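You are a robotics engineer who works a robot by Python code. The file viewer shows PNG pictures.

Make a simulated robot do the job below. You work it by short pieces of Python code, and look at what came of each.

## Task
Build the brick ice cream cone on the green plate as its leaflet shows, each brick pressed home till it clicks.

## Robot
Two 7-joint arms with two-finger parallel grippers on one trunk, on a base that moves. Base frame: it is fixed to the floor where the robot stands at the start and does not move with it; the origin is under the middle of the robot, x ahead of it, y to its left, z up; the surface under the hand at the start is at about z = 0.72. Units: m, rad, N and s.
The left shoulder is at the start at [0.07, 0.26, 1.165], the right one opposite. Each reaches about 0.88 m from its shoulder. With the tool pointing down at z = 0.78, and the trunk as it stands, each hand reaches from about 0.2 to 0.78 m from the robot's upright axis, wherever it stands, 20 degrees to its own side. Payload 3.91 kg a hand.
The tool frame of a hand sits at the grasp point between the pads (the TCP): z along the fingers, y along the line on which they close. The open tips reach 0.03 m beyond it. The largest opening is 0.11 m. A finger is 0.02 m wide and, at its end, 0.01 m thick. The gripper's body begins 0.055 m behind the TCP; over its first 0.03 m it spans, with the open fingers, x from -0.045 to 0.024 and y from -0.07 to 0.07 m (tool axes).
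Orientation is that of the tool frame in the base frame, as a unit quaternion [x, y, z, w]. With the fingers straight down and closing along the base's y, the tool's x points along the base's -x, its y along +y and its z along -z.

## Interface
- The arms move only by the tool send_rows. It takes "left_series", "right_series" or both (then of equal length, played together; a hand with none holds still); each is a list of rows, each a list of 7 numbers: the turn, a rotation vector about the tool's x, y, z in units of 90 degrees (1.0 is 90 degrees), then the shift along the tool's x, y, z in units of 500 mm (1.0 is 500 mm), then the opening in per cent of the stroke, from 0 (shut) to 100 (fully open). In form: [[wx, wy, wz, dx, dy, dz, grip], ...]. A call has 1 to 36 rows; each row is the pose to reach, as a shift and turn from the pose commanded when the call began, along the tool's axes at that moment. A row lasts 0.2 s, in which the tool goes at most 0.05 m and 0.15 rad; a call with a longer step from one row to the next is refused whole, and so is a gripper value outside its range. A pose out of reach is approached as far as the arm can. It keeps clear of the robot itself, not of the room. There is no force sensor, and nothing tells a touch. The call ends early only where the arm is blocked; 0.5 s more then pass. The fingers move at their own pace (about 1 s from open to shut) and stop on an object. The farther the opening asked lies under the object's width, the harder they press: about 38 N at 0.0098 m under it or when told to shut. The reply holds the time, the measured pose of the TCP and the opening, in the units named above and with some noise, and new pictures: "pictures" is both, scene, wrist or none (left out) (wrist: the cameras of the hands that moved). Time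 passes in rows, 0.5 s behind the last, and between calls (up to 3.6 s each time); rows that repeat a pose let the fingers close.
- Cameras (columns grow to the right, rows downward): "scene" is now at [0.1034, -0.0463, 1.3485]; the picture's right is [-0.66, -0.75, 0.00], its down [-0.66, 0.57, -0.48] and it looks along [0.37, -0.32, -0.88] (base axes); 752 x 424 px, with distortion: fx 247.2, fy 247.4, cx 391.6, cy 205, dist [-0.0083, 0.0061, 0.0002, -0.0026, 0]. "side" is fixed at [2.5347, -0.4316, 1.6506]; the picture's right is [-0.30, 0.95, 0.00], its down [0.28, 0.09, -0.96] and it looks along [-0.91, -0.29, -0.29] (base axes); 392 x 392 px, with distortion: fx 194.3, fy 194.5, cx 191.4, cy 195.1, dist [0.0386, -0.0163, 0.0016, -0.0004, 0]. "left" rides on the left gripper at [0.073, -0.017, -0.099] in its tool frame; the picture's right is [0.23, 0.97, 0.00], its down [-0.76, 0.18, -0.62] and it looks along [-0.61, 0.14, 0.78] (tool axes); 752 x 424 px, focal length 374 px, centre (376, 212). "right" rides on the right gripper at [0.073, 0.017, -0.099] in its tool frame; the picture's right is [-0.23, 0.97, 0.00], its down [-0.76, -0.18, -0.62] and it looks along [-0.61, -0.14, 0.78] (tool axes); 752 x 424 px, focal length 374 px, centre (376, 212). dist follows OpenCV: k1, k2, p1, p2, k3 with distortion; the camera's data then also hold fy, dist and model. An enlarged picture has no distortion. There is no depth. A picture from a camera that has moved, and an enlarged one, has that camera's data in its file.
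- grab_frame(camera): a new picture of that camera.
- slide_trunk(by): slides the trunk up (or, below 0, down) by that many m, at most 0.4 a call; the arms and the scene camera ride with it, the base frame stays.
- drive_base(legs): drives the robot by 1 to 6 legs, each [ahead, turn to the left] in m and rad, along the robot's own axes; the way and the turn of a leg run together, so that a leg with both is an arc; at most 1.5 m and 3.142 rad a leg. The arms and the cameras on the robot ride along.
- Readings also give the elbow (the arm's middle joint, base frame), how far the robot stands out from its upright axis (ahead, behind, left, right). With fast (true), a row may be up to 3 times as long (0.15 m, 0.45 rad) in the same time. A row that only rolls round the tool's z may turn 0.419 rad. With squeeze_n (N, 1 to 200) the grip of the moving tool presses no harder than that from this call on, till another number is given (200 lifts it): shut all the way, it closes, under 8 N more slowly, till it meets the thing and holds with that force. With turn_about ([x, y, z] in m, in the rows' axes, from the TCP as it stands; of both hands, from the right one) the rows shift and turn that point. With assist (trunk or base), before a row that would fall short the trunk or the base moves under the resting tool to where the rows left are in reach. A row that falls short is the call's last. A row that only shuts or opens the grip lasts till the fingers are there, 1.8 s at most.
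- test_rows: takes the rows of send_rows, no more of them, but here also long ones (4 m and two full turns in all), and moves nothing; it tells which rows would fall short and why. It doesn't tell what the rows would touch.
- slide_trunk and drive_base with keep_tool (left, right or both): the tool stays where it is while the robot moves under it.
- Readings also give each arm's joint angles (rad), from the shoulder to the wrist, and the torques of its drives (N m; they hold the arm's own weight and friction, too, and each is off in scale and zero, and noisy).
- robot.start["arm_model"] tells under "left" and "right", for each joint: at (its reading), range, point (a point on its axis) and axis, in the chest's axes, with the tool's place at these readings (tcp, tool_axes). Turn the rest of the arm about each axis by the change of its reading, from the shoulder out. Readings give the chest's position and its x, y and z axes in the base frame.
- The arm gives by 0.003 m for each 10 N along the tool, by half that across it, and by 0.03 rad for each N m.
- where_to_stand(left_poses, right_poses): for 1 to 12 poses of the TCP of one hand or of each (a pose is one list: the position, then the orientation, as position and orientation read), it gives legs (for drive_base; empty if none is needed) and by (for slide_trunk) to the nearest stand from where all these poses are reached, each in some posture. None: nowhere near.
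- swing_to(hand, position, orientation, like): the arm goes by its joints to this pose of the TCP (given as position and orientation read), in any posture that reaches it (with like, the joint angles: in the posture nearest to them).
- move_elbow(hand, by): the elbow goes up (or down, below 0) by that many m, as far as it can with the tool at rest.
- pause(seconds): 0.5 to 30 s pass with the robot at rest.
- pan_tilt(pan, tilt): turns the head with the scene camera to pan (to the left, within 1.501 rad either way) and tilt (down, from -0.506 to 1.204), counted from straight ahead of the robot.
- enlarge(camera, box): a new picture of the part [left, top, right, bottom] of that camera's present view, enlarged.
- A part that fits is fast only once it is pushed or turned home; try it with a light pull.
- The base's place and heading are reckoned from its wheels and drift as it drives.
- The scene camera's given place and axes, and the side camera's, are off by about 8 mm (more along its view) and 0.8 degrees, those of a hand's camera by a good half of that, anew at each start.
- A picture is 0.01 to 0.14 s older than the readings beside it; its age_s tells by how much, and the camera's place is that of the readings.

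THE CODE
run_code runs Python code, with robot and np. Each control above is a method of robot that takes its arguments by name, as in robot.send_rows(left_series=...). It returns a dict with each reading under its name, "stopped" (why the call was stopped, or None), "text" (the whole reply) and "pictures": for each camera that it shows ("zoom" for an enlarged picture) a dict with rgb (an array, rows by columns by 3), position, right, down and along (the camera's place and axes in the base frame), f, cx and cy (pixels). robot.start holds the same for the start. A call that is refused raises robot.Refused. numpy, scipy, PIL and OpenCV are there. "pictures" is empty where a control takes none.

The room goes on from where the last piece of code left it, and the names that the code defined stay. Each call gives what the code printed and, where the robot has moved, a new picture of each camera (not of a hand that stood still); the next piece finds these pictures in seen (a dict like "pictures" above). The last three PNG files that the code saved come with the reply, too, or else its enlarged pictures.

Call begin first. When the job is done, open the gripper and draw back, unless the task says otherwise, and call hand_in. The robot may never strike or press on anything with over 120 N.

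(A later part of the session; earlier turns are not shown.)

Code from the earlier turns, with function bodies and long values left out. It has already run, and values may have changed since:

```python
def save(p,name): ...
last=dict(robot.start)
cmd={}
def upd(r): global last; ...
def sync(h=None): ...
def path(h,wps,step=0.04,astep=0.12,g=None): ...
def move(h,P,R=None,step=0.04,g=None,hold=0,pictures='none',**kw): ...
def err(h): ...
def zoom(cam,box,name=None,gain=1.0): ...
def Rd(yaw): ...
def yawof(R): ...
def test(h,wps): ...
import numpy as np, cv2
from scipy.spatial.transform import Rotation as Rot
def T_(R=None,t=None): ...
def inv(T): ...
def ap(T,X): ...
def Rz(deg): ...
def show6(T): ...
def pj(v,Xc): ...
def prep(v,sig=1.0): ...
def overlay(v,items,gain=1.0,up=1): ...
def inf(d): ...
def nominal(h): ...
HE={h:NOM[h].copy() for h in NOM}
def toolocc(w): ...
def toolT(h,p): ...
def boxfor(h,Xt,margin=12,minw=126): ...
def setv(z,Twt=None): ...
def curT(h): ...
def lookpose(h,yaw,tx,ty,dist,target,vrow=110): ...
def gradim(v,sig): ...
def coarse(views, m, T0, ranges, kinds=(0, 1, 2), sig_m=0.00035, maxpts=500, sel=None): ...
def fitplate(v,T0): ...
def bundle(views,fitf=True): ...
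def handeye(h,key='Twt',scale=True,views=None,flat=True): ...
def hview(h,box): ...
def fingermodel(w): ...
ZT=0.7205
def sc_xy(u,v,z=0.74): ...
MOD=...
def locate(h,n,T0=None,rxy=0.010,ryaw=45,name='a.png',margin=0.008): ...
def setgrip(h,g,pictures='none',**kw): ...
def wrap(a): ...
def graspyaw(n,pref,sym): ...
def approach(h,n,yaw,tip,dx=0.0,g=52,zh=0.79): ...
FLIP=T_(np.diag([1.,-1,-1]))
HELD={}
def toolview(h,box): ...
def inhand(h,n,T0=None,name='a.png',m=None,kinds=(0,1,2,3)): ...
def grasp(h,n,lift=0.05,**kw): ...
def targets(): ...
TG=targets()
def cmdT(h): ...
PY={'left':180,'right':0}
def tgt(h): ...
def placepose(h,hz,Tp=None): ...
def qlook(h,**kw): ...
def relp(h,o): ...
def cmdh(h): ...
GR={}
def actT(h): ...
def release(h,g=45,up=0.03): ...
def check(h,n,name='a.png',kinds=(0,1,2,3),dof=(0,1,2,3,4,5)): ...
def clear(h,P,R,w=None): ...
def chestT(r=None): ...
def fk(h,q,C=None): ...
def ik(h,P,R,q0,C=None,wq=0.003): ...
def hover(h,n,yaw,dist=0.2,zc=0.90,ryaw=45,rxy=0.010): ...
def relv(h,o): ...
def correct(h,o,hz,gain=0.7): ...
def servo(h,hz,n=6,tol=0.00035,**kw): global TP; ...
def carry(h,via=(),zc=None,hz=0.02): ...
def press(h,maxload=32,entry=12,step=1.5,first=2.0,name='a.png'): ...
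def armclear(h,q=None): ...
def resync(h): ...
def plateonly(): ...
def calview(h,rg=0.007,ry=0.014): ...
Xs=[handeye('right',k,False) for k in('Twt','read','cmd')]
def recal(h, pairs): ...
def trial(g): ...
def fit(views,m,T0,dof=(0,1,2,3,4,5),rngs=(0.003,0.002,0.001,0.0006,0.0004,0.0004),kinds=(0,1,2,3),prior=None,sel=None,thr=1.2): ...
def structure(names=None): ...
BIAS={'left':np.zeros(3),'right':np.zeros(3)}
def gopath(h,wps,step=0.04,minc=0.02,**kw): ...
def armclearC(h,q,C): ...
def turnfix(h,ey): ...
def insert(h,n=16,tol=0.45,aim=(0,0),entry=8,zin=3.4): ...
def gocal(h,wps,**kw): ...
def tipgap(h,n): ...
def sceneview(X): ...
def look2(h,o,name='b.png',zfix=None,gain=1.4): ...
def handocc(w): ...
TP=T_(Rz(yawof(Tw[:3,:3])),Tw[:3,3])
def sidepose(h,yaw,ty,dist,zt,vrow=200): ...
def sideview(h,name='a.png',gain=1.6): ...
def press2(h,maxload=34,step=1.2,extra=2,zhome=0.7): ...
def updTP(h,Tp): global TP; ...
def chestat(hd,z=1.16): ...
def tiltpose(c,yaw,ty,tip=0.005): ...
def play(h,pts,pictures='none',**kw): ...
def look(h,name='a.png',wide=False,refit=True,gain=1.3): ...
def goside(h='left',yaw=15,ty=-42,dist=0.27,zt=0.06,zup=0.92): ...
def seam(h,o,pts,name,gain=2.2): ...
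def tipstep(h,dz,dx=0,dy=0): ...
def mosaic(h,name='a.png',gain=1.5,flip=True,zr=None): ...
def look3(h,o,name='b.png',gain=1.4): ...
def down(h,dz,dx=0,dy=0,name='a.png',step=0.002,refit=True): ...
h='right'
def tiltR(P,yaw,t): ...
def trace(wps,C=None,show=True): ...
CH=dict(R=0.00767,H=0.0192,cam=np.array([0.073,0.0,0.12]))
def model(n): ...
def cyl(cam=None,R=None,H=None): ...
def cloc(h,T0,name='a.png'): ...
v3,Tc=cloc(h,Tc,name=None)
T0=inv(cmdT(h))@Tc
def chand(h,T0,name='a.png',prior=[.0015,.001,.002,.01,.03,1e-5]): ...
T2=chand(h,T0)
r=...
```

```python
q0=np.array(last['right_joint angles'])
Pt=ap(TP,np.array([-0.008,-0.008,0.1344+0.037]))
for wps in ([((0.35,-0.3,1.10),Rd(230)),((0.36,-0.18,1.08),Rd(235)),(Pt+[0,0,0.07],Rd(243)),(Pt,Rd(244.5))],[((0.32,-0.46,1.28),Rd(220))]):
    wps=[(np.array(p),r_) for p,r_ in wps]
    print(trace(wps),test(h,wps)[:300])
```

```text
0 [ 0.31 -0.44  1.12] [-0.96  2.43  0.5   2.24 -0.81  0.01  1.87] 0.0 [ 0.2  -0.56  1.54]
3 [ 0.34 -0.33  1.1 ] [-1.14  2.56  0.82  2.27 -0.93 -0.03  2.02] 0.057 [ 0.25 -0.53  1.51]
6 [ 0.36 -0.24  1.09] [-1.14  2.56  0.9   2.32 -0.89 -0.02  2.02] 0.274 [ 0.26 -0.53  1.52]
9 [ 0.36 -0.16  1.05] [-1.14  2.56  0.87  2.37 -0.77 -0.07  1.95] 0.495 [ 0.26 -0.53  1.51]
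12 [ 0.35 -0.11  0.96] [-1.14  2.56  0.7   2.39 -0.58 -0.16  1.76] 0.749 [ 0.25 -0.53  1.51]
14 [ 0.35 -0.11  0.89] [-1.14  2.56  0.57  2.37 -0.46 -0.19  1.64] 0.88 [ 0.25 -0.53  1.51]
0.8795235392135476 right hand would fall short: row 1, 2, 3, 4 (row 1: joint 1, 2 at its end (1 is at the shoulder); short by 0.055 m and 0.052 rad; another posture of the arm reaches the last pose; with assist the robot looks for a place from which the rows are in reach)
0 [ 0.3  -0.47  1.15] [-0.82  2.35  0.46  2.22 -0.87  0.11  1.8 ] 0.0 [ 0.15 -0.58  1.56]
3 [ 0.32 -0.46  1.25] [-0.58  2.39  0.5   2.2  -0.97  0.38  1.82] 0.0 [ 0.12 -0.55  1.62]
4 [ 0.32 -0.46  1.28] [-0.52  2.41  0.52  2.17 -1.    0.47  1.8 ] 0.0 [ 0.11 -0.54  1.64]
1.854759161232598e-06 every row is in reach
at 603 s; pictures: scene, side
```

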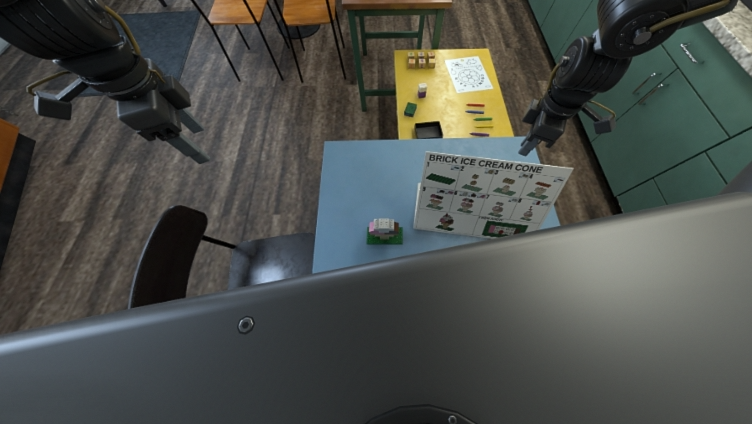

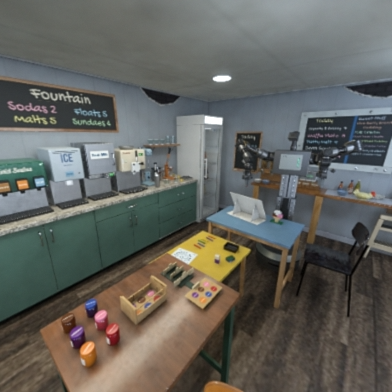

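```python
r=gopath(h,[((0.32,-0.46,1.29),Rd(220))])
qa=np.array(last['right_joint angles']); qb=np.array([2.46,0.89,-2.22,2.16,-1.35,0.48,1.77])
for t in np.linspace(0,1,7):
    T,pts=fk(h,qa+(qb-qa)*t,chestT()); print(T[:3,3].round(2),T[:3,2].round(2),pts[3].round(2))
try:
    r=robot.swing_to(hand=h,position=[0.32,-0.46,1.29],orientation=list(Rot.from_matrix(Rd(220)).as_quat()),like=list(qb)); upd(r); sync(h)
    print(r['stopped'],r['right_joint angles'],r['right_width'],r['right_position'],r['chest position'])
except robot.Refused as e: print('refused',e)
```

```text
clear 0.132 arm 0.379 [-0.506, 2.391, 0.557, 2.161, -1.049, 0.501, 1.787] [0.1012, -0.5472, 1.6361] [-0.7 -2.5  0.4]
[ 0.32 -0.46  1.29] [-0.  0. -1.] [ 0.1  -0.55  1.63]
[ 0.24 -0.56  1.31] [ 0.15  0.07 -0.99] [-0.04 -0.59  1.6 ]
[ 0.21 -0.56  1.26] [ 0.27  0.27 -0.93] [-0.11 -0.62  1.51]
[ 0.24 -0.51  1.21] [ 0.28  0.48 -0.83] [-0.08 -0.64  1.42]
[ 0.29 -0.44  1.21] [ 0.16  0.55 -0.82] [ 0.01 -0.65  1.39]
[ 0.32 -0.42  1.23] [ 0.03  0.38 -0.92] [ 0.09 -0.63  1.46]
[ 0.32 -0.46  1.3 ] [ 0.    0.01 -1.  ] [ 0.11 -0.58  1.58]
refused it found no way there; nothing moved
at 604 s; pictures: scene, right, side
```

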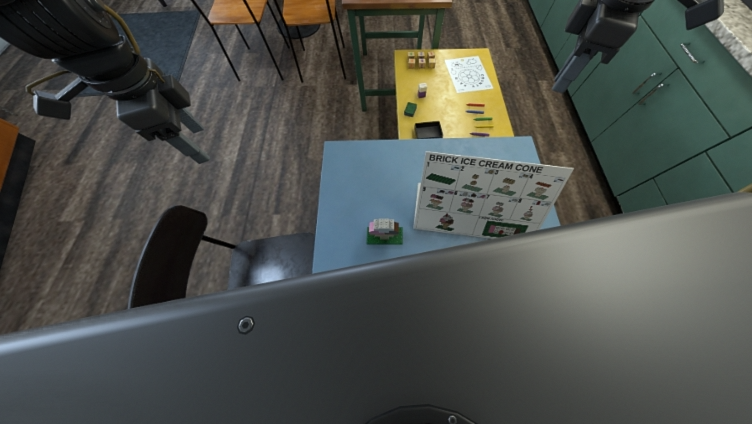

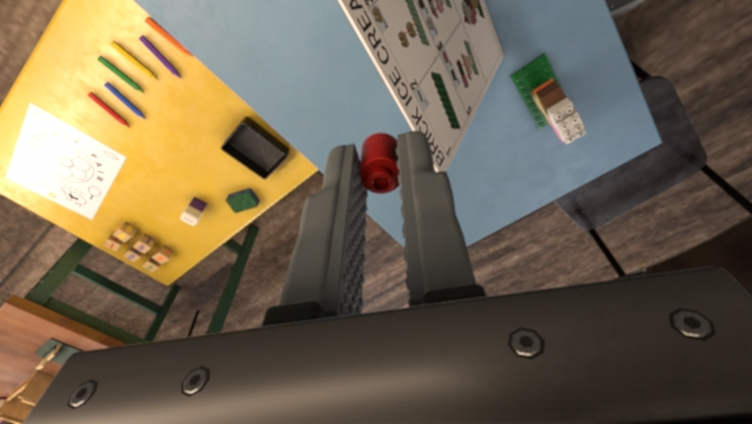

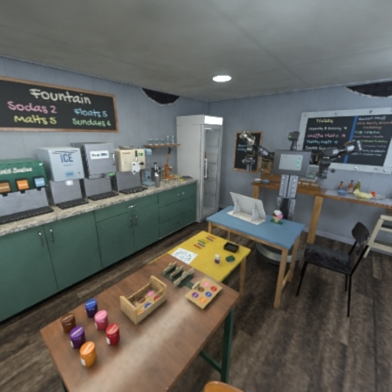

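```python
cands=[]
for P_ in [(0.32,-0.46,1.15),(0.34,-0.36,1.16),(0.36,-0.25,1.17),(0.36,-0.25,1.12),(0.30,-0.50,1.16),(0.25,-0.52,1.16)]:
    q,e=ik(h,np.array(P_),Rd(225),qb)
    Ts=[fk(h,qa+(q-qa)*t,chestT())[0] for t in np.linspace(0,1,21)]
    Ps=np.array([T[:3,3] for T in Ts]); a=Ps[0]; d=(Ps[-1]-a)/np.linalg.norm(Ps[-1]-a)
    dev=np.linalg.norm((Ps-a)-np.outer((Ps-a)@d,d),axis=1).max()
    print(P_,q.round(2),round(e,3),'sink',round(P_[2]-Ps[:,2].min(),3),'dev',round(dev,3),'clear',round(min(clear(h,T[:3,3],T[:3,:3]) for T in Ts),3)); cands.append((P_,q))
P_,q=cands[2]
try:
    r=robot.swing_to(hand=h,position=list(P_),orientation=list(Rot.from_matrix(Rd(225)).as_quat()),like=list(q)); upd(r); sync(h)
    print(r['stopped'],r['right_joint angles'],r['right_width'],r['right_position'],r['chest position'])
except robot.Refused as e: print('refused',e)
```

```text
(0.32, -0.46, 1.15) [ 2.12  0.91 -2.31  2.19 -1.15  0.1   1.72] 0.0 sink 0.035 dev 0.161 clear 0.101
(0.34, -0.36, 1.16) [ 2.06  0.65 -2.18  2.27 -1.11  0.11  2.07] 0.0 sink 0.026 dev 0.148 clear 0.129
(0.36, -0.25, 1.17) [ 2.02  0.35 -2.04  2.25 -1.08  0.15  2.36] 0.0 sink 0.014 dev 0.125 clear 0.143
(0.36, -0.25, 1.12) [ 1.9   0.33 -2.09  2.21 -1.07  0.02  2.34] 0.0 sink 0.007 dev 0.144 clear 0.115
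(0.3, -0.5, 1.16) [ 2.2   1.02 -2.36  2.16 -1.21  0.13  1.58] 0.0 sink 0.038 dev 0.152 clear 0.104
(0.25, -0.52, 1.16) [ 2.29  1.19 -2.39  2.26 -1.3   0.1   1.52] 0.0 sink 0.031 dev 0.137 clear 0.118
refused it found no way there; nothing moved
at 604 s; pictures: scene, side
```

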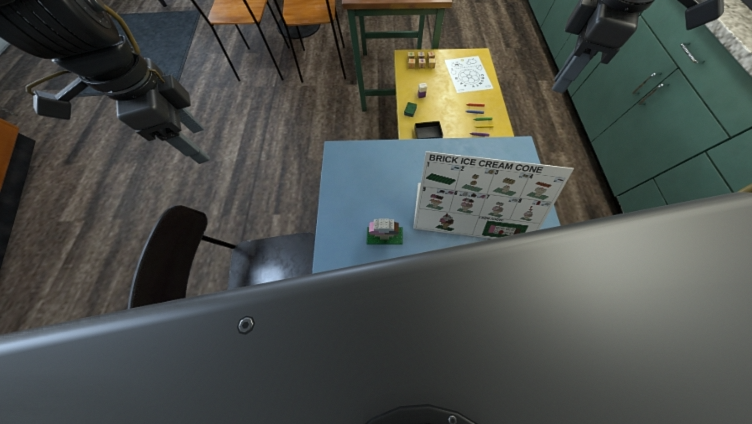

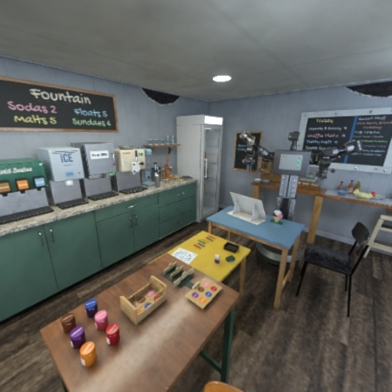

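```python
res=[]
for x in (0.12,0.2,0.28,0.36):
  for y in (-0.5,-0.58,-0.66):
    for z_ in (1.12,1.18,1.25):
        P_=np.array([x,y,z_]); q1,e1=ik(h,P_,Rd(215),qa); q2,e2=ik(h,P_,Rd(215),np.array([1.3,1.7,-1.7,2.2,-1.2,0,1.5]))
        if max(e1,e2)>0.003: continue
        Ts=[fk(h,q1+(q2-q1)*t,chestT())[0] for t in np.linspace(0,1,9)]
        dev=max(np.linalg.norm(T[:3,3]-P_) for T in Ts); tl=max(np.degrees(np.arccos(-T[2,2])) for T in Ts)
        print(P_,q1.round(2),q2.round(2),round(dev,3),round(tl))
```

```text
[ 0.12 -0.58  1.12] [-0.13  2.09 -0.57  2.31 -0.71 -0.02  1.31] [ 1.15  1.71 -1.26  2.31 -1.46 -0.03  1.31] 0.027 1
[ 0.12 -0.58  1.18] [ 0.06  2.18 -0.57  2.34 -0.82  0.14  1.34] [ 0.67  1.81 -0.66  2.35 -1.46  0.15  1.35] 0.009 1
[ 0.12 -0.58  1.25] [ 0.24  2.26 -0.48  2.34 -0.97  0.35  1.33] [ 0.5   1.96 -0.35  2.34 -1.46  0.36  1.34] 0.002 0
[ 0.12 -0.66  1.12] [-0.16  2.11 -0.65  2.04 -0.63  0.16  1.12] [ 1.2   1.73 -1.31  1.98 -1.46  0.01  0.97] 0.036 2
[ 0.12 -0.66  1.18] [ 0.01  2.19 -0.65  2.06 -0.75  0.28  1.11] [ 0.67  1.82 -0.72  2.02 -1.46  0.16  1.01] 0.012 1
[ 0.12 -0.66  1.25] [ 0.15  2.26 -0.58  2.05 -0.92  0.44  1.08] [ 0.45  1.96 -0.43  2.01 -1.46  0.34  1.  ] 0.003 0
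[ 0.2  -0.5   1.12] [-0.69  2.01  0.31  2.41 -1.04 -0.08  1.75] [ 1.85  1.35 -1.95  2.43 -1.46 -0.04  1.77] 0.071 9
[ 0.2  -0.5   1.18] [-0.45  2.01  0.31  2.46 -1.15  0.12  1.79] [ 2.37  1.31 -2.3   2.47 -1.46  0.16  1.81] 0.058 15
[ 0.2  -0.5   1.25] [-0.21  2.06  0.33  2.45 -1.24  0.36  1.79] [-0.16  2.42 -0.11  2.44 -0.73  0.31  1.74] 0.006 1
[ 0.2  -0.58  1.12] [-0.47  1.9   0.11  2.17 -1.1   0.03  1.41] [ 2.12  1.46 -2.21  2.16 -1.46 -0.01  1.39] 0.058 7
[ 0.2  -0.58  1.18] [-0.24  1.96  0.04  2.21 -1.17  0.18  1.44] [-0.26  2.15 -0.16  2.21 -0.88  0.2   1.46] 0.001 0
[ 0.2  -0.58  1.25] [-0.08  2.05  0.05  2.2  -1.25  0.36  1.43] [-0.1   2.27 -0.18  2.2  -0.91  0.39  1.45] 0.002 0
[ 0.2  -0.66  1.12] [-0.41  1.96 -0.1   1.9  -0.96  0.17  1.16] [ 2.26  1.48 -2.36  1.85 -1.46  0.02  1.05] 0.081 8
[ 0.2  -0.66  1.18] [-0.23  2.04 -0.16  1.93 -1.03  0.29  1.17] [-0.25  2.1  -0.22  1.93 -0.92  0.31  1.19] 0.0 0
[ 0.2  -0.66  1.25] [-0.1   2.13 -0.14  1.91 -1.13  0.43  1.14] [-0.13  2.23 -0.26  1.93 -0.95  0.47  1.18] 0.001 0
[ 0.28 -0.5   1.12] [-0.86  2.22  0.42  2.21 -0.9   0.03  1.76] [ 1.72  1.16 -1.81  2.19 -1.46 -0.01  1.73] 0.149 12
[ 0.28 -0.5   1.18] [-0.67  2.22  0.43  2.24 -1.    0.18  1.78] [ 2.05  1.14 -2.01  2.23 -1.46  0.15  1.77] 0.127 19
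[ 0.28 -0.5   1.25] [-0.48  2.24  0.45  2.23 -1.09  0.37  1.77] [ 2.37  1.08 -2.18  2.22 -1.46  0.35  1.76] 0.115 26
[ 0.28 -0.58  1.12] [-0.78  2.12  0.31  1.99 -0.92  0.14  1.48] [ 1.76  1.26 -1.85  1.95 -1.46  0.01  1.39] 0.14 10
[ 0.28 -0.58  1.18] [-0.6   2.14  0.3   2.02 -1.03  0.25  1.48] [ 2.17  1.22 -2.18  1.98 -1.46  0.16  1.42] 0.128 17
[ 0.28 -0.58  1.25] [-0.43  2.18  0.3   2.   -1.14  0.41  1.46] [ 2.51  1.13 -2.43  1.98 -1.46  0.34  1.41] 0.129 25
[ 0.28 -0.66  1.12] [-0.77  2.11  0.2   1.73 -0.88  0.28  1.24] [ 1.76  1.29 -1.87  1.64 -1.46  0.04  1.06] 0.155 9
[ 0.28 -0.66  1.18] [-0.6   2.14  0.17  1.75 -1.    0.36  1.22] [ 2.21  1.24 -2.27  1.68 -1.46  0.18  1.09] 0.154 17
[ 0.28 -0.66  1.25] [-0.45  2.2   0.15  1.73 -1.09  0.49  1.19] [ 2.53  1.13 -2.56  1.67 -1.46  0.35  1.09] 0.167 25
[ 0.36 -0.5   1.12] [-0.97  2.39  0.5   1.96 -0.84  0.17  1.75] [ 1.67  0.99 -1.76  1.91 -1.46  0.02  1.63] 0.247 16
[ 0.36 -0.5   1.18] [-0.82  2.39  0.5   1.99 -0.92  0.29  1.75] [ 1.92  0.97 -1.91  1.94 -1.46  0.16  1.66] 0.222 21
[ 0.36 -0.5   1.25] [-0.66  2.41  0.51  1.98 -1.    0.44  1.73] [ 2.18  0.92 -2.06  1.94 -1.46  0.34  1.66] 0.208 29
[ 0.36 -0.58  1.12] [-0.95  2.32  0.4   1.76 -0.83  0.28  1.51] [ 1.68  1.06 -1.78  1.67 -1.46  0.04  1.32] 0.245 14
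[ 0.36 -0.58  1.18] [-0.8   2.33  0.39  1.78 -0.92  0.37  1.5 ] [ 1.96  1.04 -2.    1.71 -1.46  0.18  1.35] 0.228 20
[ 0.36 -0.58  1.25] [-0.65  2.36  0.38  1.77 -1.02  0.51  1.46] [ 2.24  0.97 -2.22  1.7  -1.46  0.35  1.35] 0.223 28
[ 0.36 -0.66  1.12] [-0.98  2.3   0.3   1.51 -0.79  0.43  1.3 ] [ 1.68  1.07 -1.79  1.36 -1.46  0.08  1.  ] 0.272 13
[ 0.36 -0.66  1.18] [-0.83  2.32  0.27  1.53 -0.88  0.51  1.28] [ 1.97  1.04 -2.07  1.4  -1.46  0.22  1.03] 0.262 19
[ 0.36 -0.66  1.25] [-0.69  2.38  0.23  1.51 -0.97  0.63  1.23] [ 2.23  0.96 -2.33  1.39 -1.46  0.39  1.02] 0.268 28
at 604 s; pictures: none, as the robot has not moved
```

```python
r=gopath(h,[((0.18,-0.55,1.14),Rd(215))])
qa=np.array(last['right_joint angles'])
done=False
for P_ in [(0.20,-0.53,1.12),(0.26,-0.50,1.12),(0.30,-0.47,1.12),(0.15,-0.56,1.10)]:
    q,e=ik(h,np.array(P_),Rd(215),np.array([2.05,1.3,-2.3,2.3,-1.3,-0.05,1.6]))
    Ts=[fk(h,qa+(q-qa)*t,chestT())[0] for t in np.linspace(0,1,21)]
    Ps=np.array([T[:3,3] for T in Ts]); mc=min(clear(h,T[:3,3],T[:3,:3]) for T in Ts)
    print(P_,q.round(2),round(e,3),'zmin',Ps[:,2].min().round(3),'clear',round(mc,3))
    if mc<0.05: continue
    try:
        r=robot.swing_to(hand=h,position=list(P_),orientation=list(Rot.from_matrix(Rd(215)).as_quat()),like=list(q)); upd(r); sync(h)
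        print(r['stopped'],r['right_joint angles'],r['right_width'],r['right_position'],r['chest position']); break
    except robot.Refused as e: print('refused',e)
```

```text
clear 0.134 arm 0.238 [-0.335, 1.85, 0.113, 2.32, -1.225, 0.04, 1.531] [-0.0234, -0.6373, 1.4831] [0.7 1.4 0.6]
(0.2, -0.53, 1.12) [ 2.14  1.39 -2.27  2.33 -1.41 -0.02  1.62] 0.0 zmin 1.093 clear 0.107
refused it found no way there; nothing moved
(0.26, -0.5, 1.12) [ 2.05  1.16 -2.25  2.26 -1.27 -0.    1.75] 0.0 zmin 1.074 clear 0.086
refused it found no way there; nothing moved
(0.3, -0.47, 1.12) [ 1.99  1.01 -2.21  2.21 -1.22  0.02  1.85] 0.0 zmin 1.066 clear 0.078
refused it found no way there; nothing moved
(0.15, -0.56, 1.1) [ 2.4   1.56 -2.56  2.3  -1.46 -0.09  1.44] 0.034 zmin 1.086 clear 0.104
None [0.7, 1.599, -0.826, 2.313, -1.468, -0.072, 1.428] 0.0144 [0.1496, -0.5594, 1.1002] [0.001, -0.0002, 1.3902]
at 610 s; pictures: scene, right, side
```

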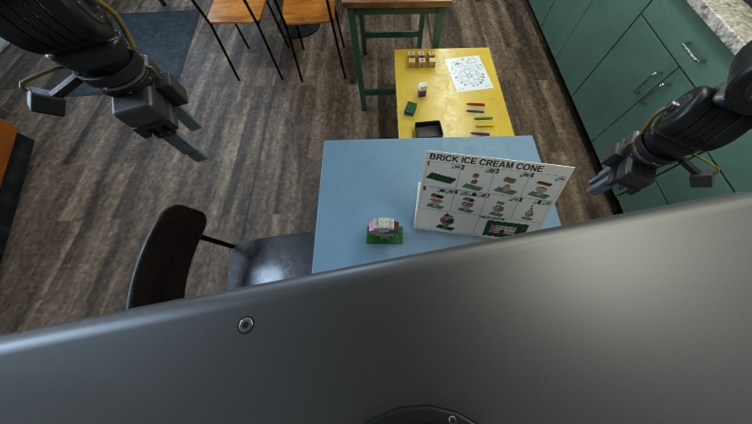

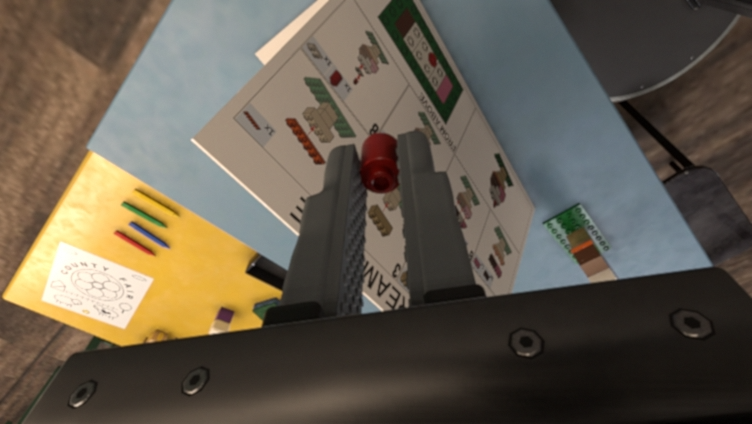

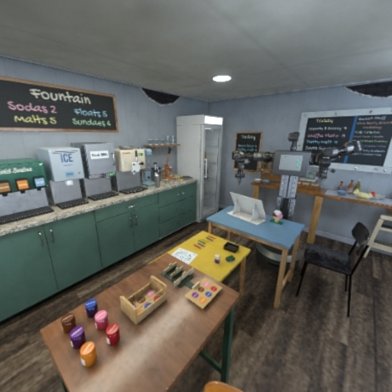

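```python
q0=np.array(last['right_joint angles'])
tail=[((0.35,-0.3,1.10),Rd(230)),((0.36,-0.18,1.08),Rd(235)),(Pt+[0,0,0.07],Rd(243)),(Pt,Rd(244.5))]
routes=[[((0.30,-0.47,1.11),Rd(220))],[((0.12,-0.56,1.04),Rd(215)),((0.2,-0.45,1.04),Rd(215))],[((0.08,-0.58,1.0),Rd(210)),((0.16,-0.48,1.0),Rd(215)),((0.25,-0.36,1.03),Rd(220))]]
for rt in routes:
    wps=[(np.array(p),r_) for p,r_ in rt+tail]
    print(trace(wps),round(min(clear(h,p,r) for p,r,g in path(h,wps,step=0.04)),3),test(h,wps)[:300])
```

```text
0 [ 0.18 -0.54  1.1 ] [ 1.93  1.48 -2.06  2.32 -1.46 -0.07  1.53] 0.0 [-0.03 -0.65  1.4 ]
3 [ 0.27 -0.49  1.11] [ 1.86  1.14 -2.03  2.25 -1.34 -0.03  1.72] 0.0 [ 0.1  -0.64  1.43]
6 [ 0.32 -0.4   1.11] [ 1.8   0.84 -1.98  2.25 -1.29 -0.03  1.93] 0.0 [ 0.2  -0.59  1.44]
9 [ 0.35 -0.3   1.1 ] [ 1.75  0.53 -1.93  2.23 -1.27 -0.04  2.11] 0.0 [ 0.29 -0.51  1.44]
12 [ 0.36 -0.21  1.08] [ 1.69  0.27 -1.9   2.16 -1.26 -0.07  2.25] 0.0 [ 0.35 -0.43  1.43]
15 [ 0.35 -0.14  1.02] [ 1.55  0.07 -1.96  2.01 -1.23 -0.18  2.21] 0.0 [ 0.37 -0.36  1.37]
18 [ 0.35 -0.11  0.93] [ 1.36 -0.05 -2.08  1.78 -1.12 -0.31  2.02] 0.0 [ 0.37 -0.32  1.3 ]
19 [ 0.35 -0.11  0.89] [ 1.29 -0.06 -2.12  1.68 -1.07 -0.33  1.93] 0.0 [ 0.36 -0.31  1.27]
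0.0002021860716251727 0.088 right hand would fall short: row 2, 3, 4, 5 (row 2: joint 1, 2 at its end (1 is at the shoulder); short by 0.049 m and 0.052 rad; another posture of the arm reaches the last pose; with assist the robot looks for a place from which the rows are in reach)
0 [ 0.13 -0.56  1.07] [ 0.63  1.64 -0.93  2.3  -1.31 -0.16  1.37] 0.0 [-0.07 -0.64  1.4 ]
3 [ 0.16 -0.5   1.04] [ 0.69  1.42 -0.98  2.38 -1.46 -0.28  1.61] 0.0 [-0.02 -0.64  1.34]
6 [ 0.22 -0.42  1.05] [ 1.38  1.09 -1.68  2.45 -1.46 -0.27  2.01] 0.0 [ 0.12 -0.63  1.35]
9 [ 0.3  -0.35  1.08] [ 1.54  0.75 -1.73  2.36 -1.46 -0.14  2.14] 0.0 [ 0.23 -0.57  1.38]
12 [ 0.35 -0.27  1.1 ] [ 1.59  0.48 -1.71  2.21 -1.45 -0.07  2.16] 0.0 [ 0.31 -0.5   1.39]
15 [ 0.36 -0.18  1.08] [ 1.55  0.22 -1.72  2.11 -1.45 -0.1   2.26] 0.0 [ 0.36 -0.41  1.38]
18 [ 0.35 -0.12  0.99] [ 1.37  0.06 -1.84  1.92 -1.38 -0.28  2.12] 0.0 [ 0.37 -0.35  1.31]
21 [ 0.35 -0.11  0.89] [ 1.19 -0.   -1.96  1.66 -1.21 -0.41  1.86] 0.0 [ 0.35 -0.33  1.24]
5.118600266170766e-05 0.093 every row is in reach
0 [ 0.13 -0.56  1.08] [ 0.64  1.65 -0.93  2.29 -1.31 -0.14  1.38] 0.0 [-0.08 -0.64  1.41]
3 [ 0.08 -0.58  1.  ] [ 0.48  1.71 -1.23  2.17 -0.87 -0.28  1.18] 0.0 [-0.09 -0.64  1.42]
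6 [ 0.14 -0.5   1.  ] [ 0.62  1.45 -1.12  2.32 -1.26 -0.41  1.52] 0.0 [-0.03 -0.64  1.34]
9 [ 0.2  -0.42  1.02] [ 1.18  1.1  -1.6   2.43 -1.46 -0.4   1.98] 0.0 [ 0.1  -0.63  1.31]
12 [ 0.28 -0.34  1.05] [ 1.44  0.75 -1.75  2.4  -1.46 -0.26  2.22] 0.0 [ 0.23 -0.57  1.35]
15 [ 0.35 -0.3   1.1 ] [ 1.6   0.56 -1.71  2.22 -1.46 -0.06  2.1 ] 0.0 [ 0.29 -0.52  1.4 ]
18 [ 0.36 -0.21  1.08] [ 1.56  0.3  -1.71  2.16 -1.45 -0.09  2.24] 0.0 [ 0.34 -0.44  1.38]
21 [ 0.35 -0.14  1.02] [ 1.43  0.11 -1.8   2.   -1.41 -0.23  2.18] 0.0 [ 0.37 -0.37  1.33]
24 [ 0.35 -0.11  0.93] [ 1.25  0.   -1.92  1.75 -1.28 -0.38  1.96] 0.0 [ 0.36 -0.33  1.26]
25 [ 0.35 -0.11  0.89] [ 1.19 -0.   -1.96  1.66 -1.21 -0.41  1.86] 0.0 [ 0.35 -0.33  1.24]
3.094919244554937e-05 0.089 every row is in reach
at 610 s; pictures: scene, side
```

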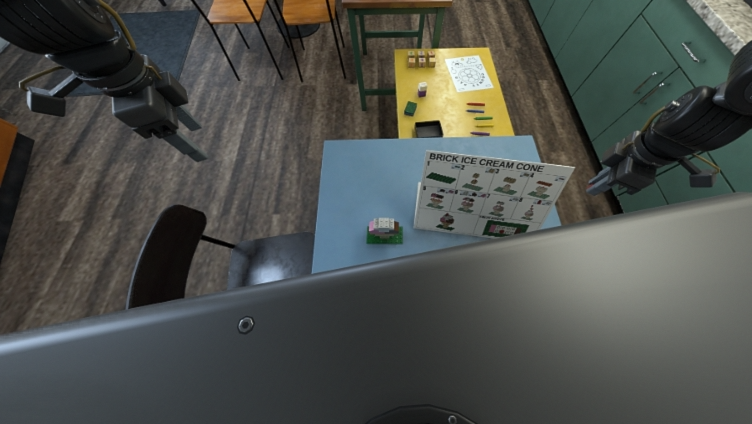

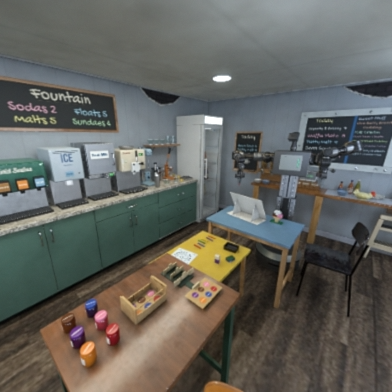

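```python
z=zoom('right',[290,0,490,113]); im=np.clip(z['rgb']*1.6,0,255).astype(np.uint8)
# rectify onto the leaflet's plane
A=np.array([0.329,-0.222,0.7205]);B=np.array([0.10,-0.566,0.7205]);Cq=np.array([0.451,-0.302,0.987])
def rect(z,u0,u1,v0,v1,s=4000):
    ex=(B-A)/np.linalg.norm(B-A); ey=Cq-A; ey-=ex*(ey@ex); ey/=np.linalg.norm(ey)
    U,V=np.meshgrid(np.arange(u0,u1,1/s),np.arange(v1,v0,-1/s)); X=A+U[...,None]*ex+V[...,None]*ey-np.array(z['position'])
    d=X@np.array(z['along']); mx=z['cx']+z['f']*(X@np.array(z['right']))/d; my=z['cy']+z['f']*(X@np.array(z['down']))/d
    return cv2.remap(np.clip(z['rgb']*1.6,0,255).astype(np.uint8),mx.astype(np.float32),my.astype(np.float32),cv2.INTER_CUBIC)
save(rect(z,0.19,0.42,0.0,0.18),'a.png')
r=gocal(h,[((0.08,-0.58,1.0),Rd(210)),((0.16,-0.48,1.0),Rd(215)),((0.25,-0.36,1.03),Rd(220)),((0.33,-0.26,1.08),Rd(230)),((0.36,-0.16,1.07),Rd(238))])
```

```text
clear 0.102 arm 0.152 [0.454, 1.716, -1.204, 2.168, -0.857, -0.272, 1.178] [-0.0916, -0.6369, 1.4189] [-0.9 -0.5 -0.6]
clear 0.089 arm 0.143 [0.67, 1.333, -1.096, 2.351, -1.4, -0.421, 1.644] [-0.0024, -0.6408, 1.3101] [ 1.5 -0.2  1.7]
clear 0.093 arm 0.163 [1.454, 0.824, -1.857, 2.431, -1.375, -0.337, 2.213] [0.2069, -0.5873, 1.3477] [ 2.2 -0.6  2.7]
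clear 0.103 arm 0.202 [1.752, 0.408, -1.991, 2.293, -1.196, -0.099, 2.283] [0.3165, -0.4761, 1.4387] [1.1 0.1 3.4]
clear 0.122 arm 0.215 [1.716, 0.126, -1.943, 2.101, -1.183, -0.052, 2.251] [0.3681, -0.3799, 1.4263] [ 1.4 -0.2  3.5]
recal [-0.12 -1.39 -3.61 -0.09 -0.35  0.07]
at 617 s; pictures: scene, right, side, a.png
```

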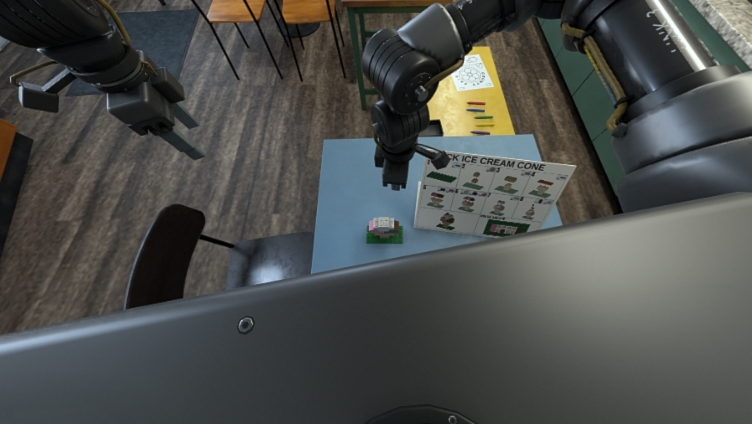

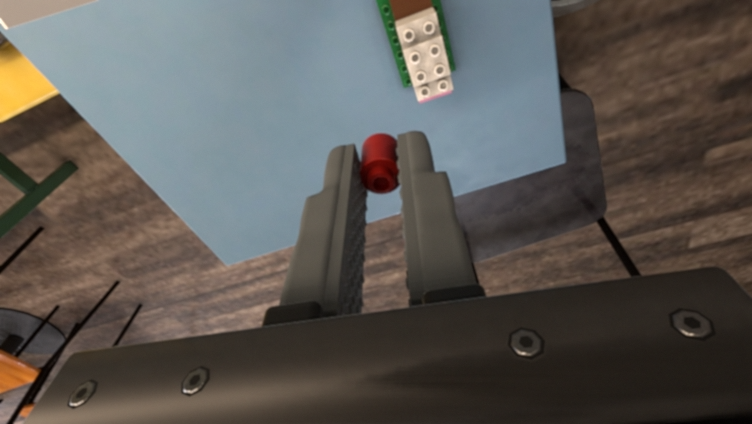

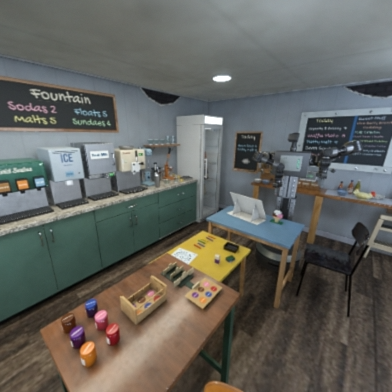

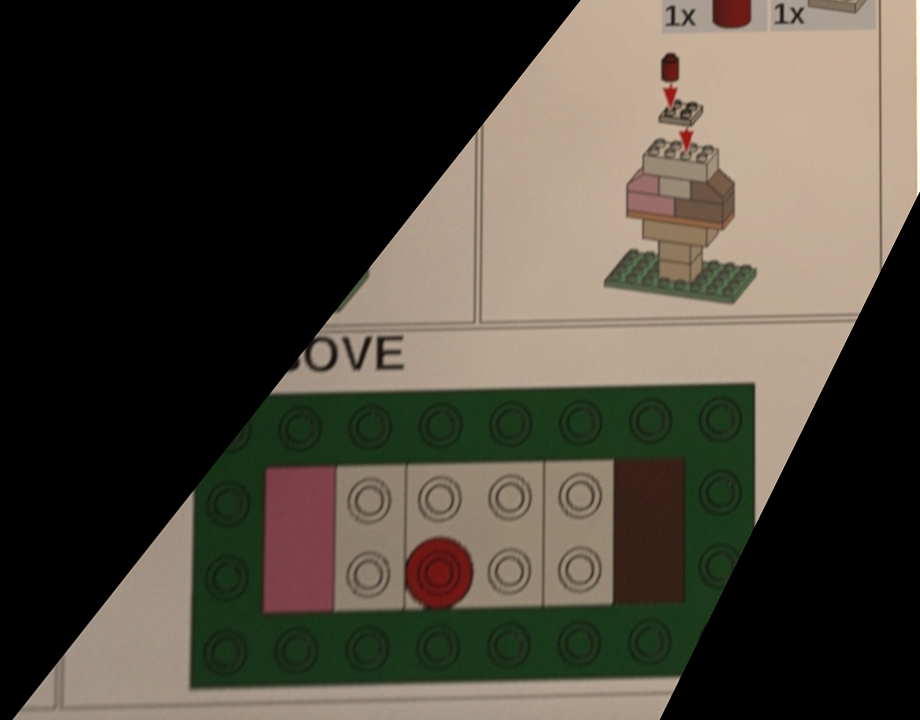

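```python
h='right'
T2=chand(h,HELD[h][1],name=None,prior=[.0005,.0005,.0005,.005,.01,1e-5]); HELD[h]=('cherry',T2); print(T2.round(4))
def tgt(h):
    n,Ttb=HELD[h]; T=TG[n]
    if MOD[n][3]: return T
    a=np.degrees(np.arctan2(Ttb[1,0],Ttb[0,0]))
    k=round((PY[h]-a)/90); return T@T_(Rz(90*k))
yw=yawof(TP[:3,:3])+360
Ph=ap(TP,np.array([-0.008,-0.008,0.1344+0.0372+0.025]))
r=gocal(h,[(Ph+[0,0,0.05],Rd(yw)),(Ph+[0,0,0.02],Rd(yw)),(Ph,Rd(yw))],step=0.02)
o=look(h,wide=True,refit=False); print(BIAS)
```

```text
in hand [-0.34 -0.31 37.35  0.26  0.85 -0.  ] {'n': 100, 'rms': 0.055, 'frac': 0.92, 'sd': array([0.26, 0.1 , 0.4 , 0.23, 0.32, 0.  ]), 'q': array([ 0.04,  0.  , -0.03,  0.02])}
[[ 0.9999 -0.     -0.0148 -0.0003]
 [ 0.     -1.      0.0045 -0.0003]
 [-0.0148 -0.0045 -0.9999  0.0374]
 [ 0.      0.      0.      1.    ]]
clear 0.152 arm 0.189 [1.466, -0.056, -2.058, 1.881, -1.141, -0.248, 2.108] [0.3747, -0.3143, 1.3295] [ 0.1  0.8 -3.6]
clear 0.148 arm 0.177 [1.408, -0.063, -2.108, 1.812, -1.093, -0.283, 2.049] [0.3737, -0.3086, 1.3098] [ 0.2 -0.7 -2.7]
clear 0.141 arm 0.169 [1.37, -0.066, -2.129, 1.766, -1.072, -0.304, 2.011] [0.3716, -0.3081, 1.2938] [-0.6 -0.1 -0.8]
recal [ 0.03 -0.05  2.33  0.23  0.   -0.01]
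plate [ 351.69 -116.71  719.67    0.08   -0.13 -115.38] 1485 0.71 0.051
 brick-target (plate axes mm,deg) [-0.17  0.45 22.83  0.35 -0.85 -0.2 ] | in hand [-0.34 -0.31 37.35] None
{'left': array([0., 0., 0.]), 'right': array([0., 0., 0.])}
at 621 s; pictures: scene, right, side, a.png
```

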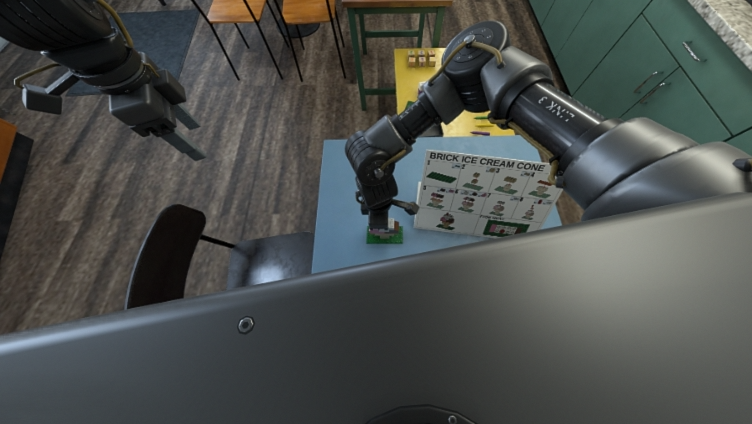

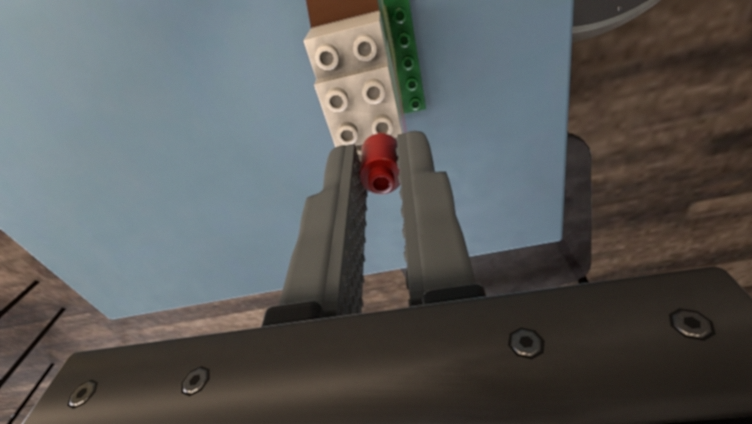

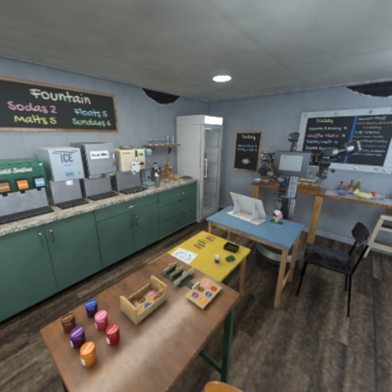

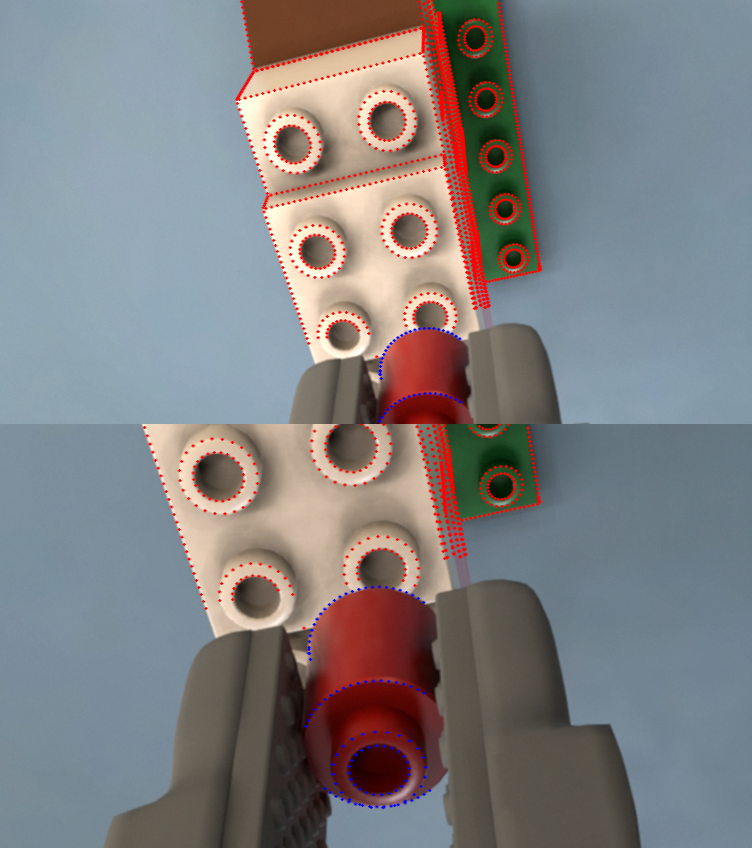

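```python
updTP(h,o['Ttp'])
sync('left'); P,R=sidepose('left',-12,-44,0.25,0.128); print(P)
r=gocal('left',[((0.52,0.12,1.08),Rd(50)),((0.53,0.0,1.0),Rd(5)),(P+[0.03,0,0.04],R),(P,R)])
GR[h]=HELD[h][1].copy()
o=down(h,8,refit=False); o=down(h,o['e'][2]-8,dx=-0.6*o['e'][0],dy=-0.6*o['e'][1],refit=False)
Xs=ap(TP,np.array([[x,y,z_] for x in(-0.034,0.034) for y in(-0.016,0.016) for z_ in(0.11,0.16)]))
vl=hview('left',boxfor('left',ap(inv(cmdT('left')),Xs),margin=2))
save(np.ascontiguousarray(np.clip(vl['rgb']*1.2,0,255).astype(np.uint8)[::-1,::-1]),'b.png')
```

```text
[ 0.4668 -0.1268  0.8689]
clear 0.392 arm 0.425 [1.833, 0.555, -2.157, 1.995, -1.075, 0.021, 0.935] [0.491, 0.3273, 1.4555] [-0.6  0.3 -1. ]
clear 0.241 arm 0.286 [1.677, 0.19, -2.229, 1.648, -0.927, 0.058, 0.209] [0.5098, 0.189, 1.4064] [-0.6 -0.3  0.3]
Traceback (most recent call last):
  File "code138", line 3, in <module>
    r=gocal('left',[((0.52,0.12,1.08),Rd(50)),((0.53,0.0,1.0),Rd(5)),(P+[0.03,0,0.04],R),(P,R)])
  File "code53", line 5, in gocal
    r=gopath(h,[w],**kw); pairs.append((cmdT(h),curT(h)))
  File "code44", line 13, in gopath
    assert mc>minc and 'every row' in t,(mc,t)
           ^^^^^^^^^^^^^^^^^^^^^^^^^^^^
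AssertionError: (np.float64(0.10662081807190715), 'left hand would fall short: row 1 (row 1: joint 3 at its end (1 is at the shoulder); short by 0.051 m and 0.262 rad; the last pose is in reach with the trunk moved by -0.1 m; with assist the robot looks for a place from which the rows are in reach)')
at 625 s; pictures: scene, left, side
```

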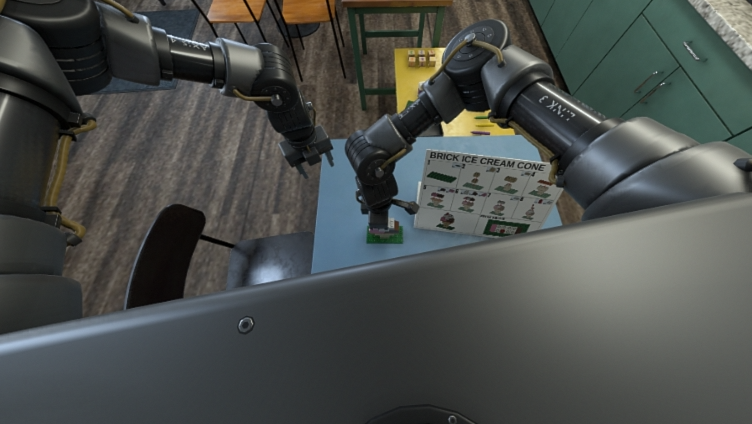

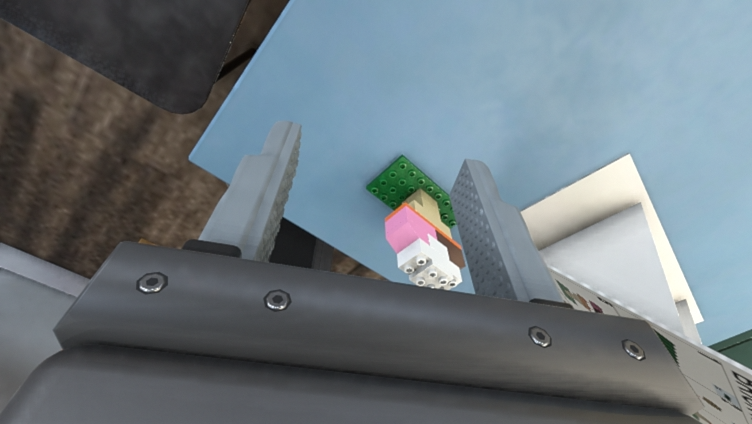

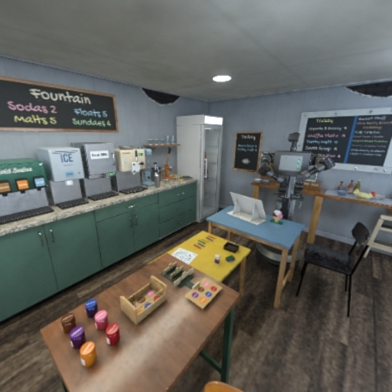

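```python
gopath('right',[(Ph+[0,0,0.27],Rd(yw))])
gopath('left',[((0.53,0.03,1.21),Rd(10))])
r=robot.slide_trunk(by=-0.2); upd(r); sync(); print(r['stopped'],r['chest position'],r['right_position'],r['left_position'])
P,R=sidepose('left',-12,-44,0.25,0.128)
r=gocal('left',[((0.53,0.0,0.99),Rd(5)),(P+[0.03,0,0.04],R),(P,R)])
```

```text
clear 0.154 arm 0.342 [1.974, 0.021, -1.754, 2.143, -1.206, 0.248, 2.328] [0.351, -0.3353, 1.5259] [ 1.6 -0.8  2.2]
clear 0.258 arm 0.436 [2.086, 0.342, -2.068, 1.868, -1.131, 0.37, 0.339] [0.4731, 0.2525, 1.554] [ 1.3 -1.4  0.1]
None [-0.0001, 0.0001, 1.1869] [0.3478, -0.1064, 0.9892] [0.53, 0.0303, 1.0121]
clear 0.238 arm 0.283 [2.039, 0.264, -2.086, 1.805, -1.096, 0.353, 0.278] [0.4789, 0.2229, 1.3404] [ 2.2  0.3 -1.4]
Traceback (most recent call last):
  File "code139", line 5, in <module>
    r=gocal('left',[((0.53,0.0,0.99),Rd(5)),(P+[0.03,0,0.04],R),(P,R)])
  File "code53", line 5, in gocal
    r=gopath(h,[w],**kw); pairs.append((cmdT(h),curT(h)))
  File "code44", line 13, in gopath
    assert mc>minc and 'every row' in t,(mc,t)
           ^^^^^^^^^^^^^^^^^^^^^^^^^^^^
AssertionError: (np.float64(0.10662081807190718), 'left hand would fall short: row 1 (row 1: joint 3 at its end (1 is at the shoulder); short by 0.019 m and 0.105 rad; another posture of the arm reaches the last pose; with assist the robot looks for a place from which the rows are in reach)')
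at 633 s; pictures: scene, right, left, side
```

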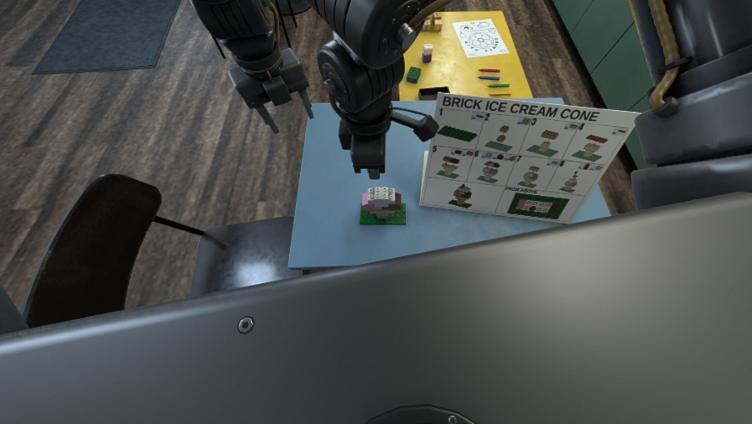

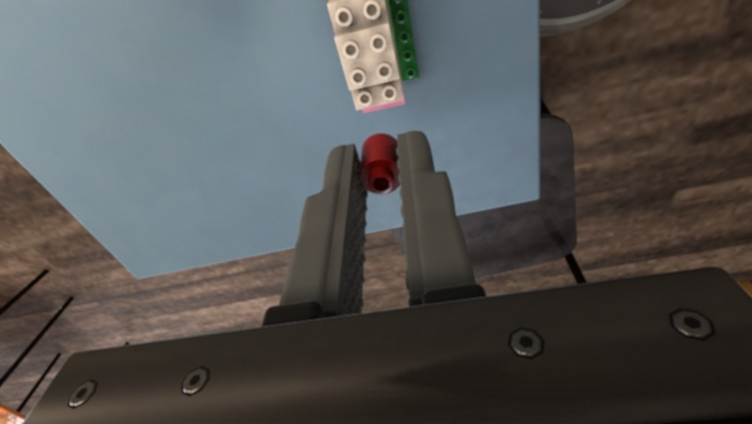

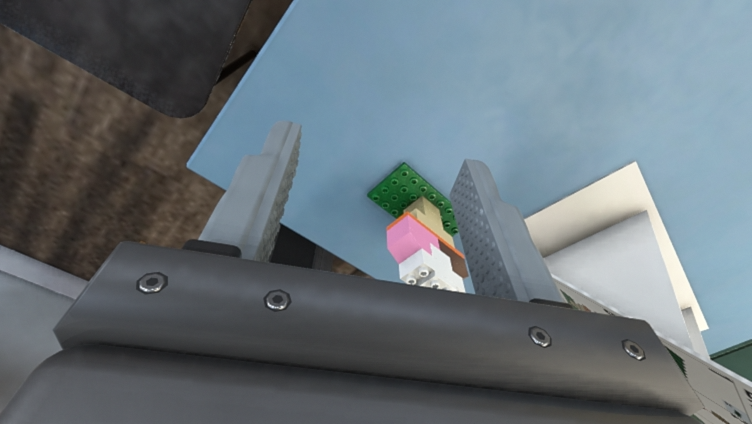

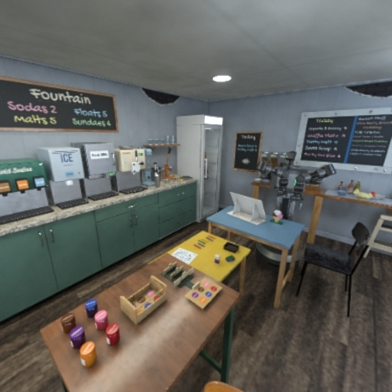

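```python
qR,_=ik('right',Ph,Rd(yw),np.array(last['right_joint angles'])); TR,pR=fk('right',qR,chestT()); SR=np.vstack([np.linspace(pR[i],pR[i+1],8) for i in range(2,6)]+[np.linspace(pR[6],TR[:3,3],8)])
for a in [(-5,-42,0.25,0.12),(-5,-42,0.24,0.125),(5,-42,0.24,0.125),(10,-44,0.24,0.125)]:
    P,R=sidepose('left',*a); wps=[(np.array([0.5,-0.05,0.96]),Rd(8)),(P+[0,0,0.04],R),(P,R)]
    q,e=ik('left',P,R,np.array([1.628,-0.223,-2.398,0.953,-1.0,1.227,-0.185])); TL,pL=fk('left',q,chestT()); SL=np.vstack([np.linspace(pL[i],pL[i+1],8) for i in range(2,6)]+[np.linspace(pL[6],TL[:3,3],8)])
    D=np.linalg.norm(SL[:,None]-SR[None],axis=2)
    print(a,P.round(3),'arm axis dist',D[:-8].min().round(3),'hand',D.min().round(3),test('left',wps)[:200])
```

```text
(-5, -42, 0.25, 0.12) [ 0.466 -0.113  0.865] arm axis dist 0.173 hand 0.13 every row is in reach
(-5, -42, 0.24, 0.125) [ 0.457 -0.113  0.868] arm axis dist 0.175 hand 0.12 every row is in reach
(5, -42, 0.24, 0.125) [ 0.454 -0.095  0.868] arm axis dist 0.198 hand 0.118 every row is in reach
(10, -44, 0.24, 0.125) [ 0.453 -0.086  0.864] arm axis dist 0.201 hand 0.119 every row is in reach
at 633 s; pictures: scene, side
```

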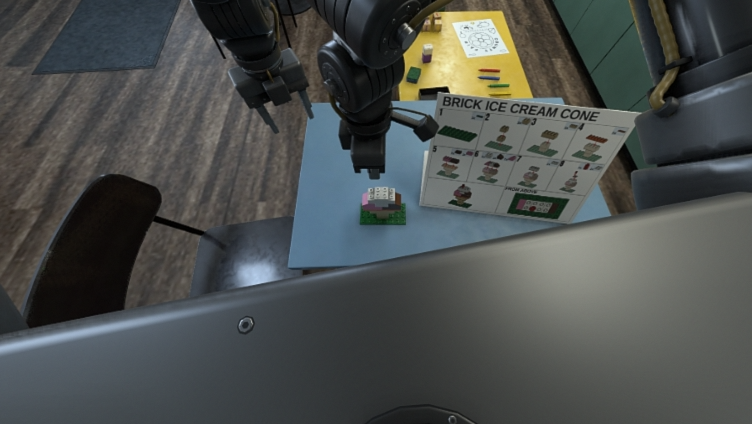

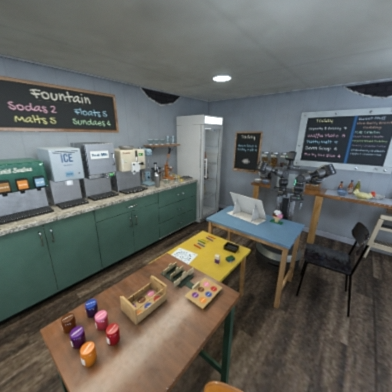

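```python
P,R=sidepose('left',8,-44,0.25,0.125)
r=gocal('left',[((0.51,-0.04,0.95),Rd(8)),(P+[0.01,0.005,0.03],R),(P,R)])
r=gocal(h,[(Ph+[0,0,0.04],Rd(yw)),(Ph+[0,0,0.02],Rd(yw)),(Ph+[0,0,0.003],Rd(yw))],step=0.02)
o=look(h,wide=True,refit=False)
```

```text
clear 0.186 arm 0.225 [1.941, 0.157, -2.061, 1.77, -1.084, 0.279, 0.414] [0.4869, 0.1761, 1.3058] [ 1.1 -1.  -2. ]
clear 0.142 arm 0.2 [1.66, 0.038, -2.14, 1.19, -1.04, 1.051, 0.035] [0.496, 0.1334, 1.2008] [ 0.4 -0.6 -2.5]
clear 0.131 arm 0.19 [1.599, 0.023, -2.143, 1.169, -1.018, 1.011, 0.04] [0.4984, 0.1247, 1.1821] [ 1.6  0.7 -2.5]
recal [ 2.31  0.5   1.   -0.09 -0.04 -0.12]
clear 0.156 arm 0.184 [1.906, -0.003, -1.817, 2.136, -1.187, 0.155, 2.323] [0.3636, -0.3272, 1.3027] [ 1.   0.3 -1.8]
clear 0.148 arm 0.175 [1.862, -0.012, -1.848, 2.122, -1.183, 0.108, 2.311] [0.3686, -0.3258, 1.2856] [ 2.1 -0.9 -1.7]
clear 0.142 arm 0.168 [1.824, -0.021, -1.874, 2.112, -1.18, 0.066, 2.304] [0.3713, -0.3239, 1.2723] [ 1.2  0.6 -0.9]
recal [-0.62 -1.29  1.43 -0.15  0.06 -0.09]
plate [ 351.19 -115.99  721.19    0.11   -0.   -115.32] 1632 0.7 0.054
 brick-target (plate axes mm,deg) [-0.56  1.99 25.18  0.06 -0.98 -0.17] | in hand [-0.34 -0.31 37.35] None
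at 639 s; pictures: scene, right, left, side, a.png
```

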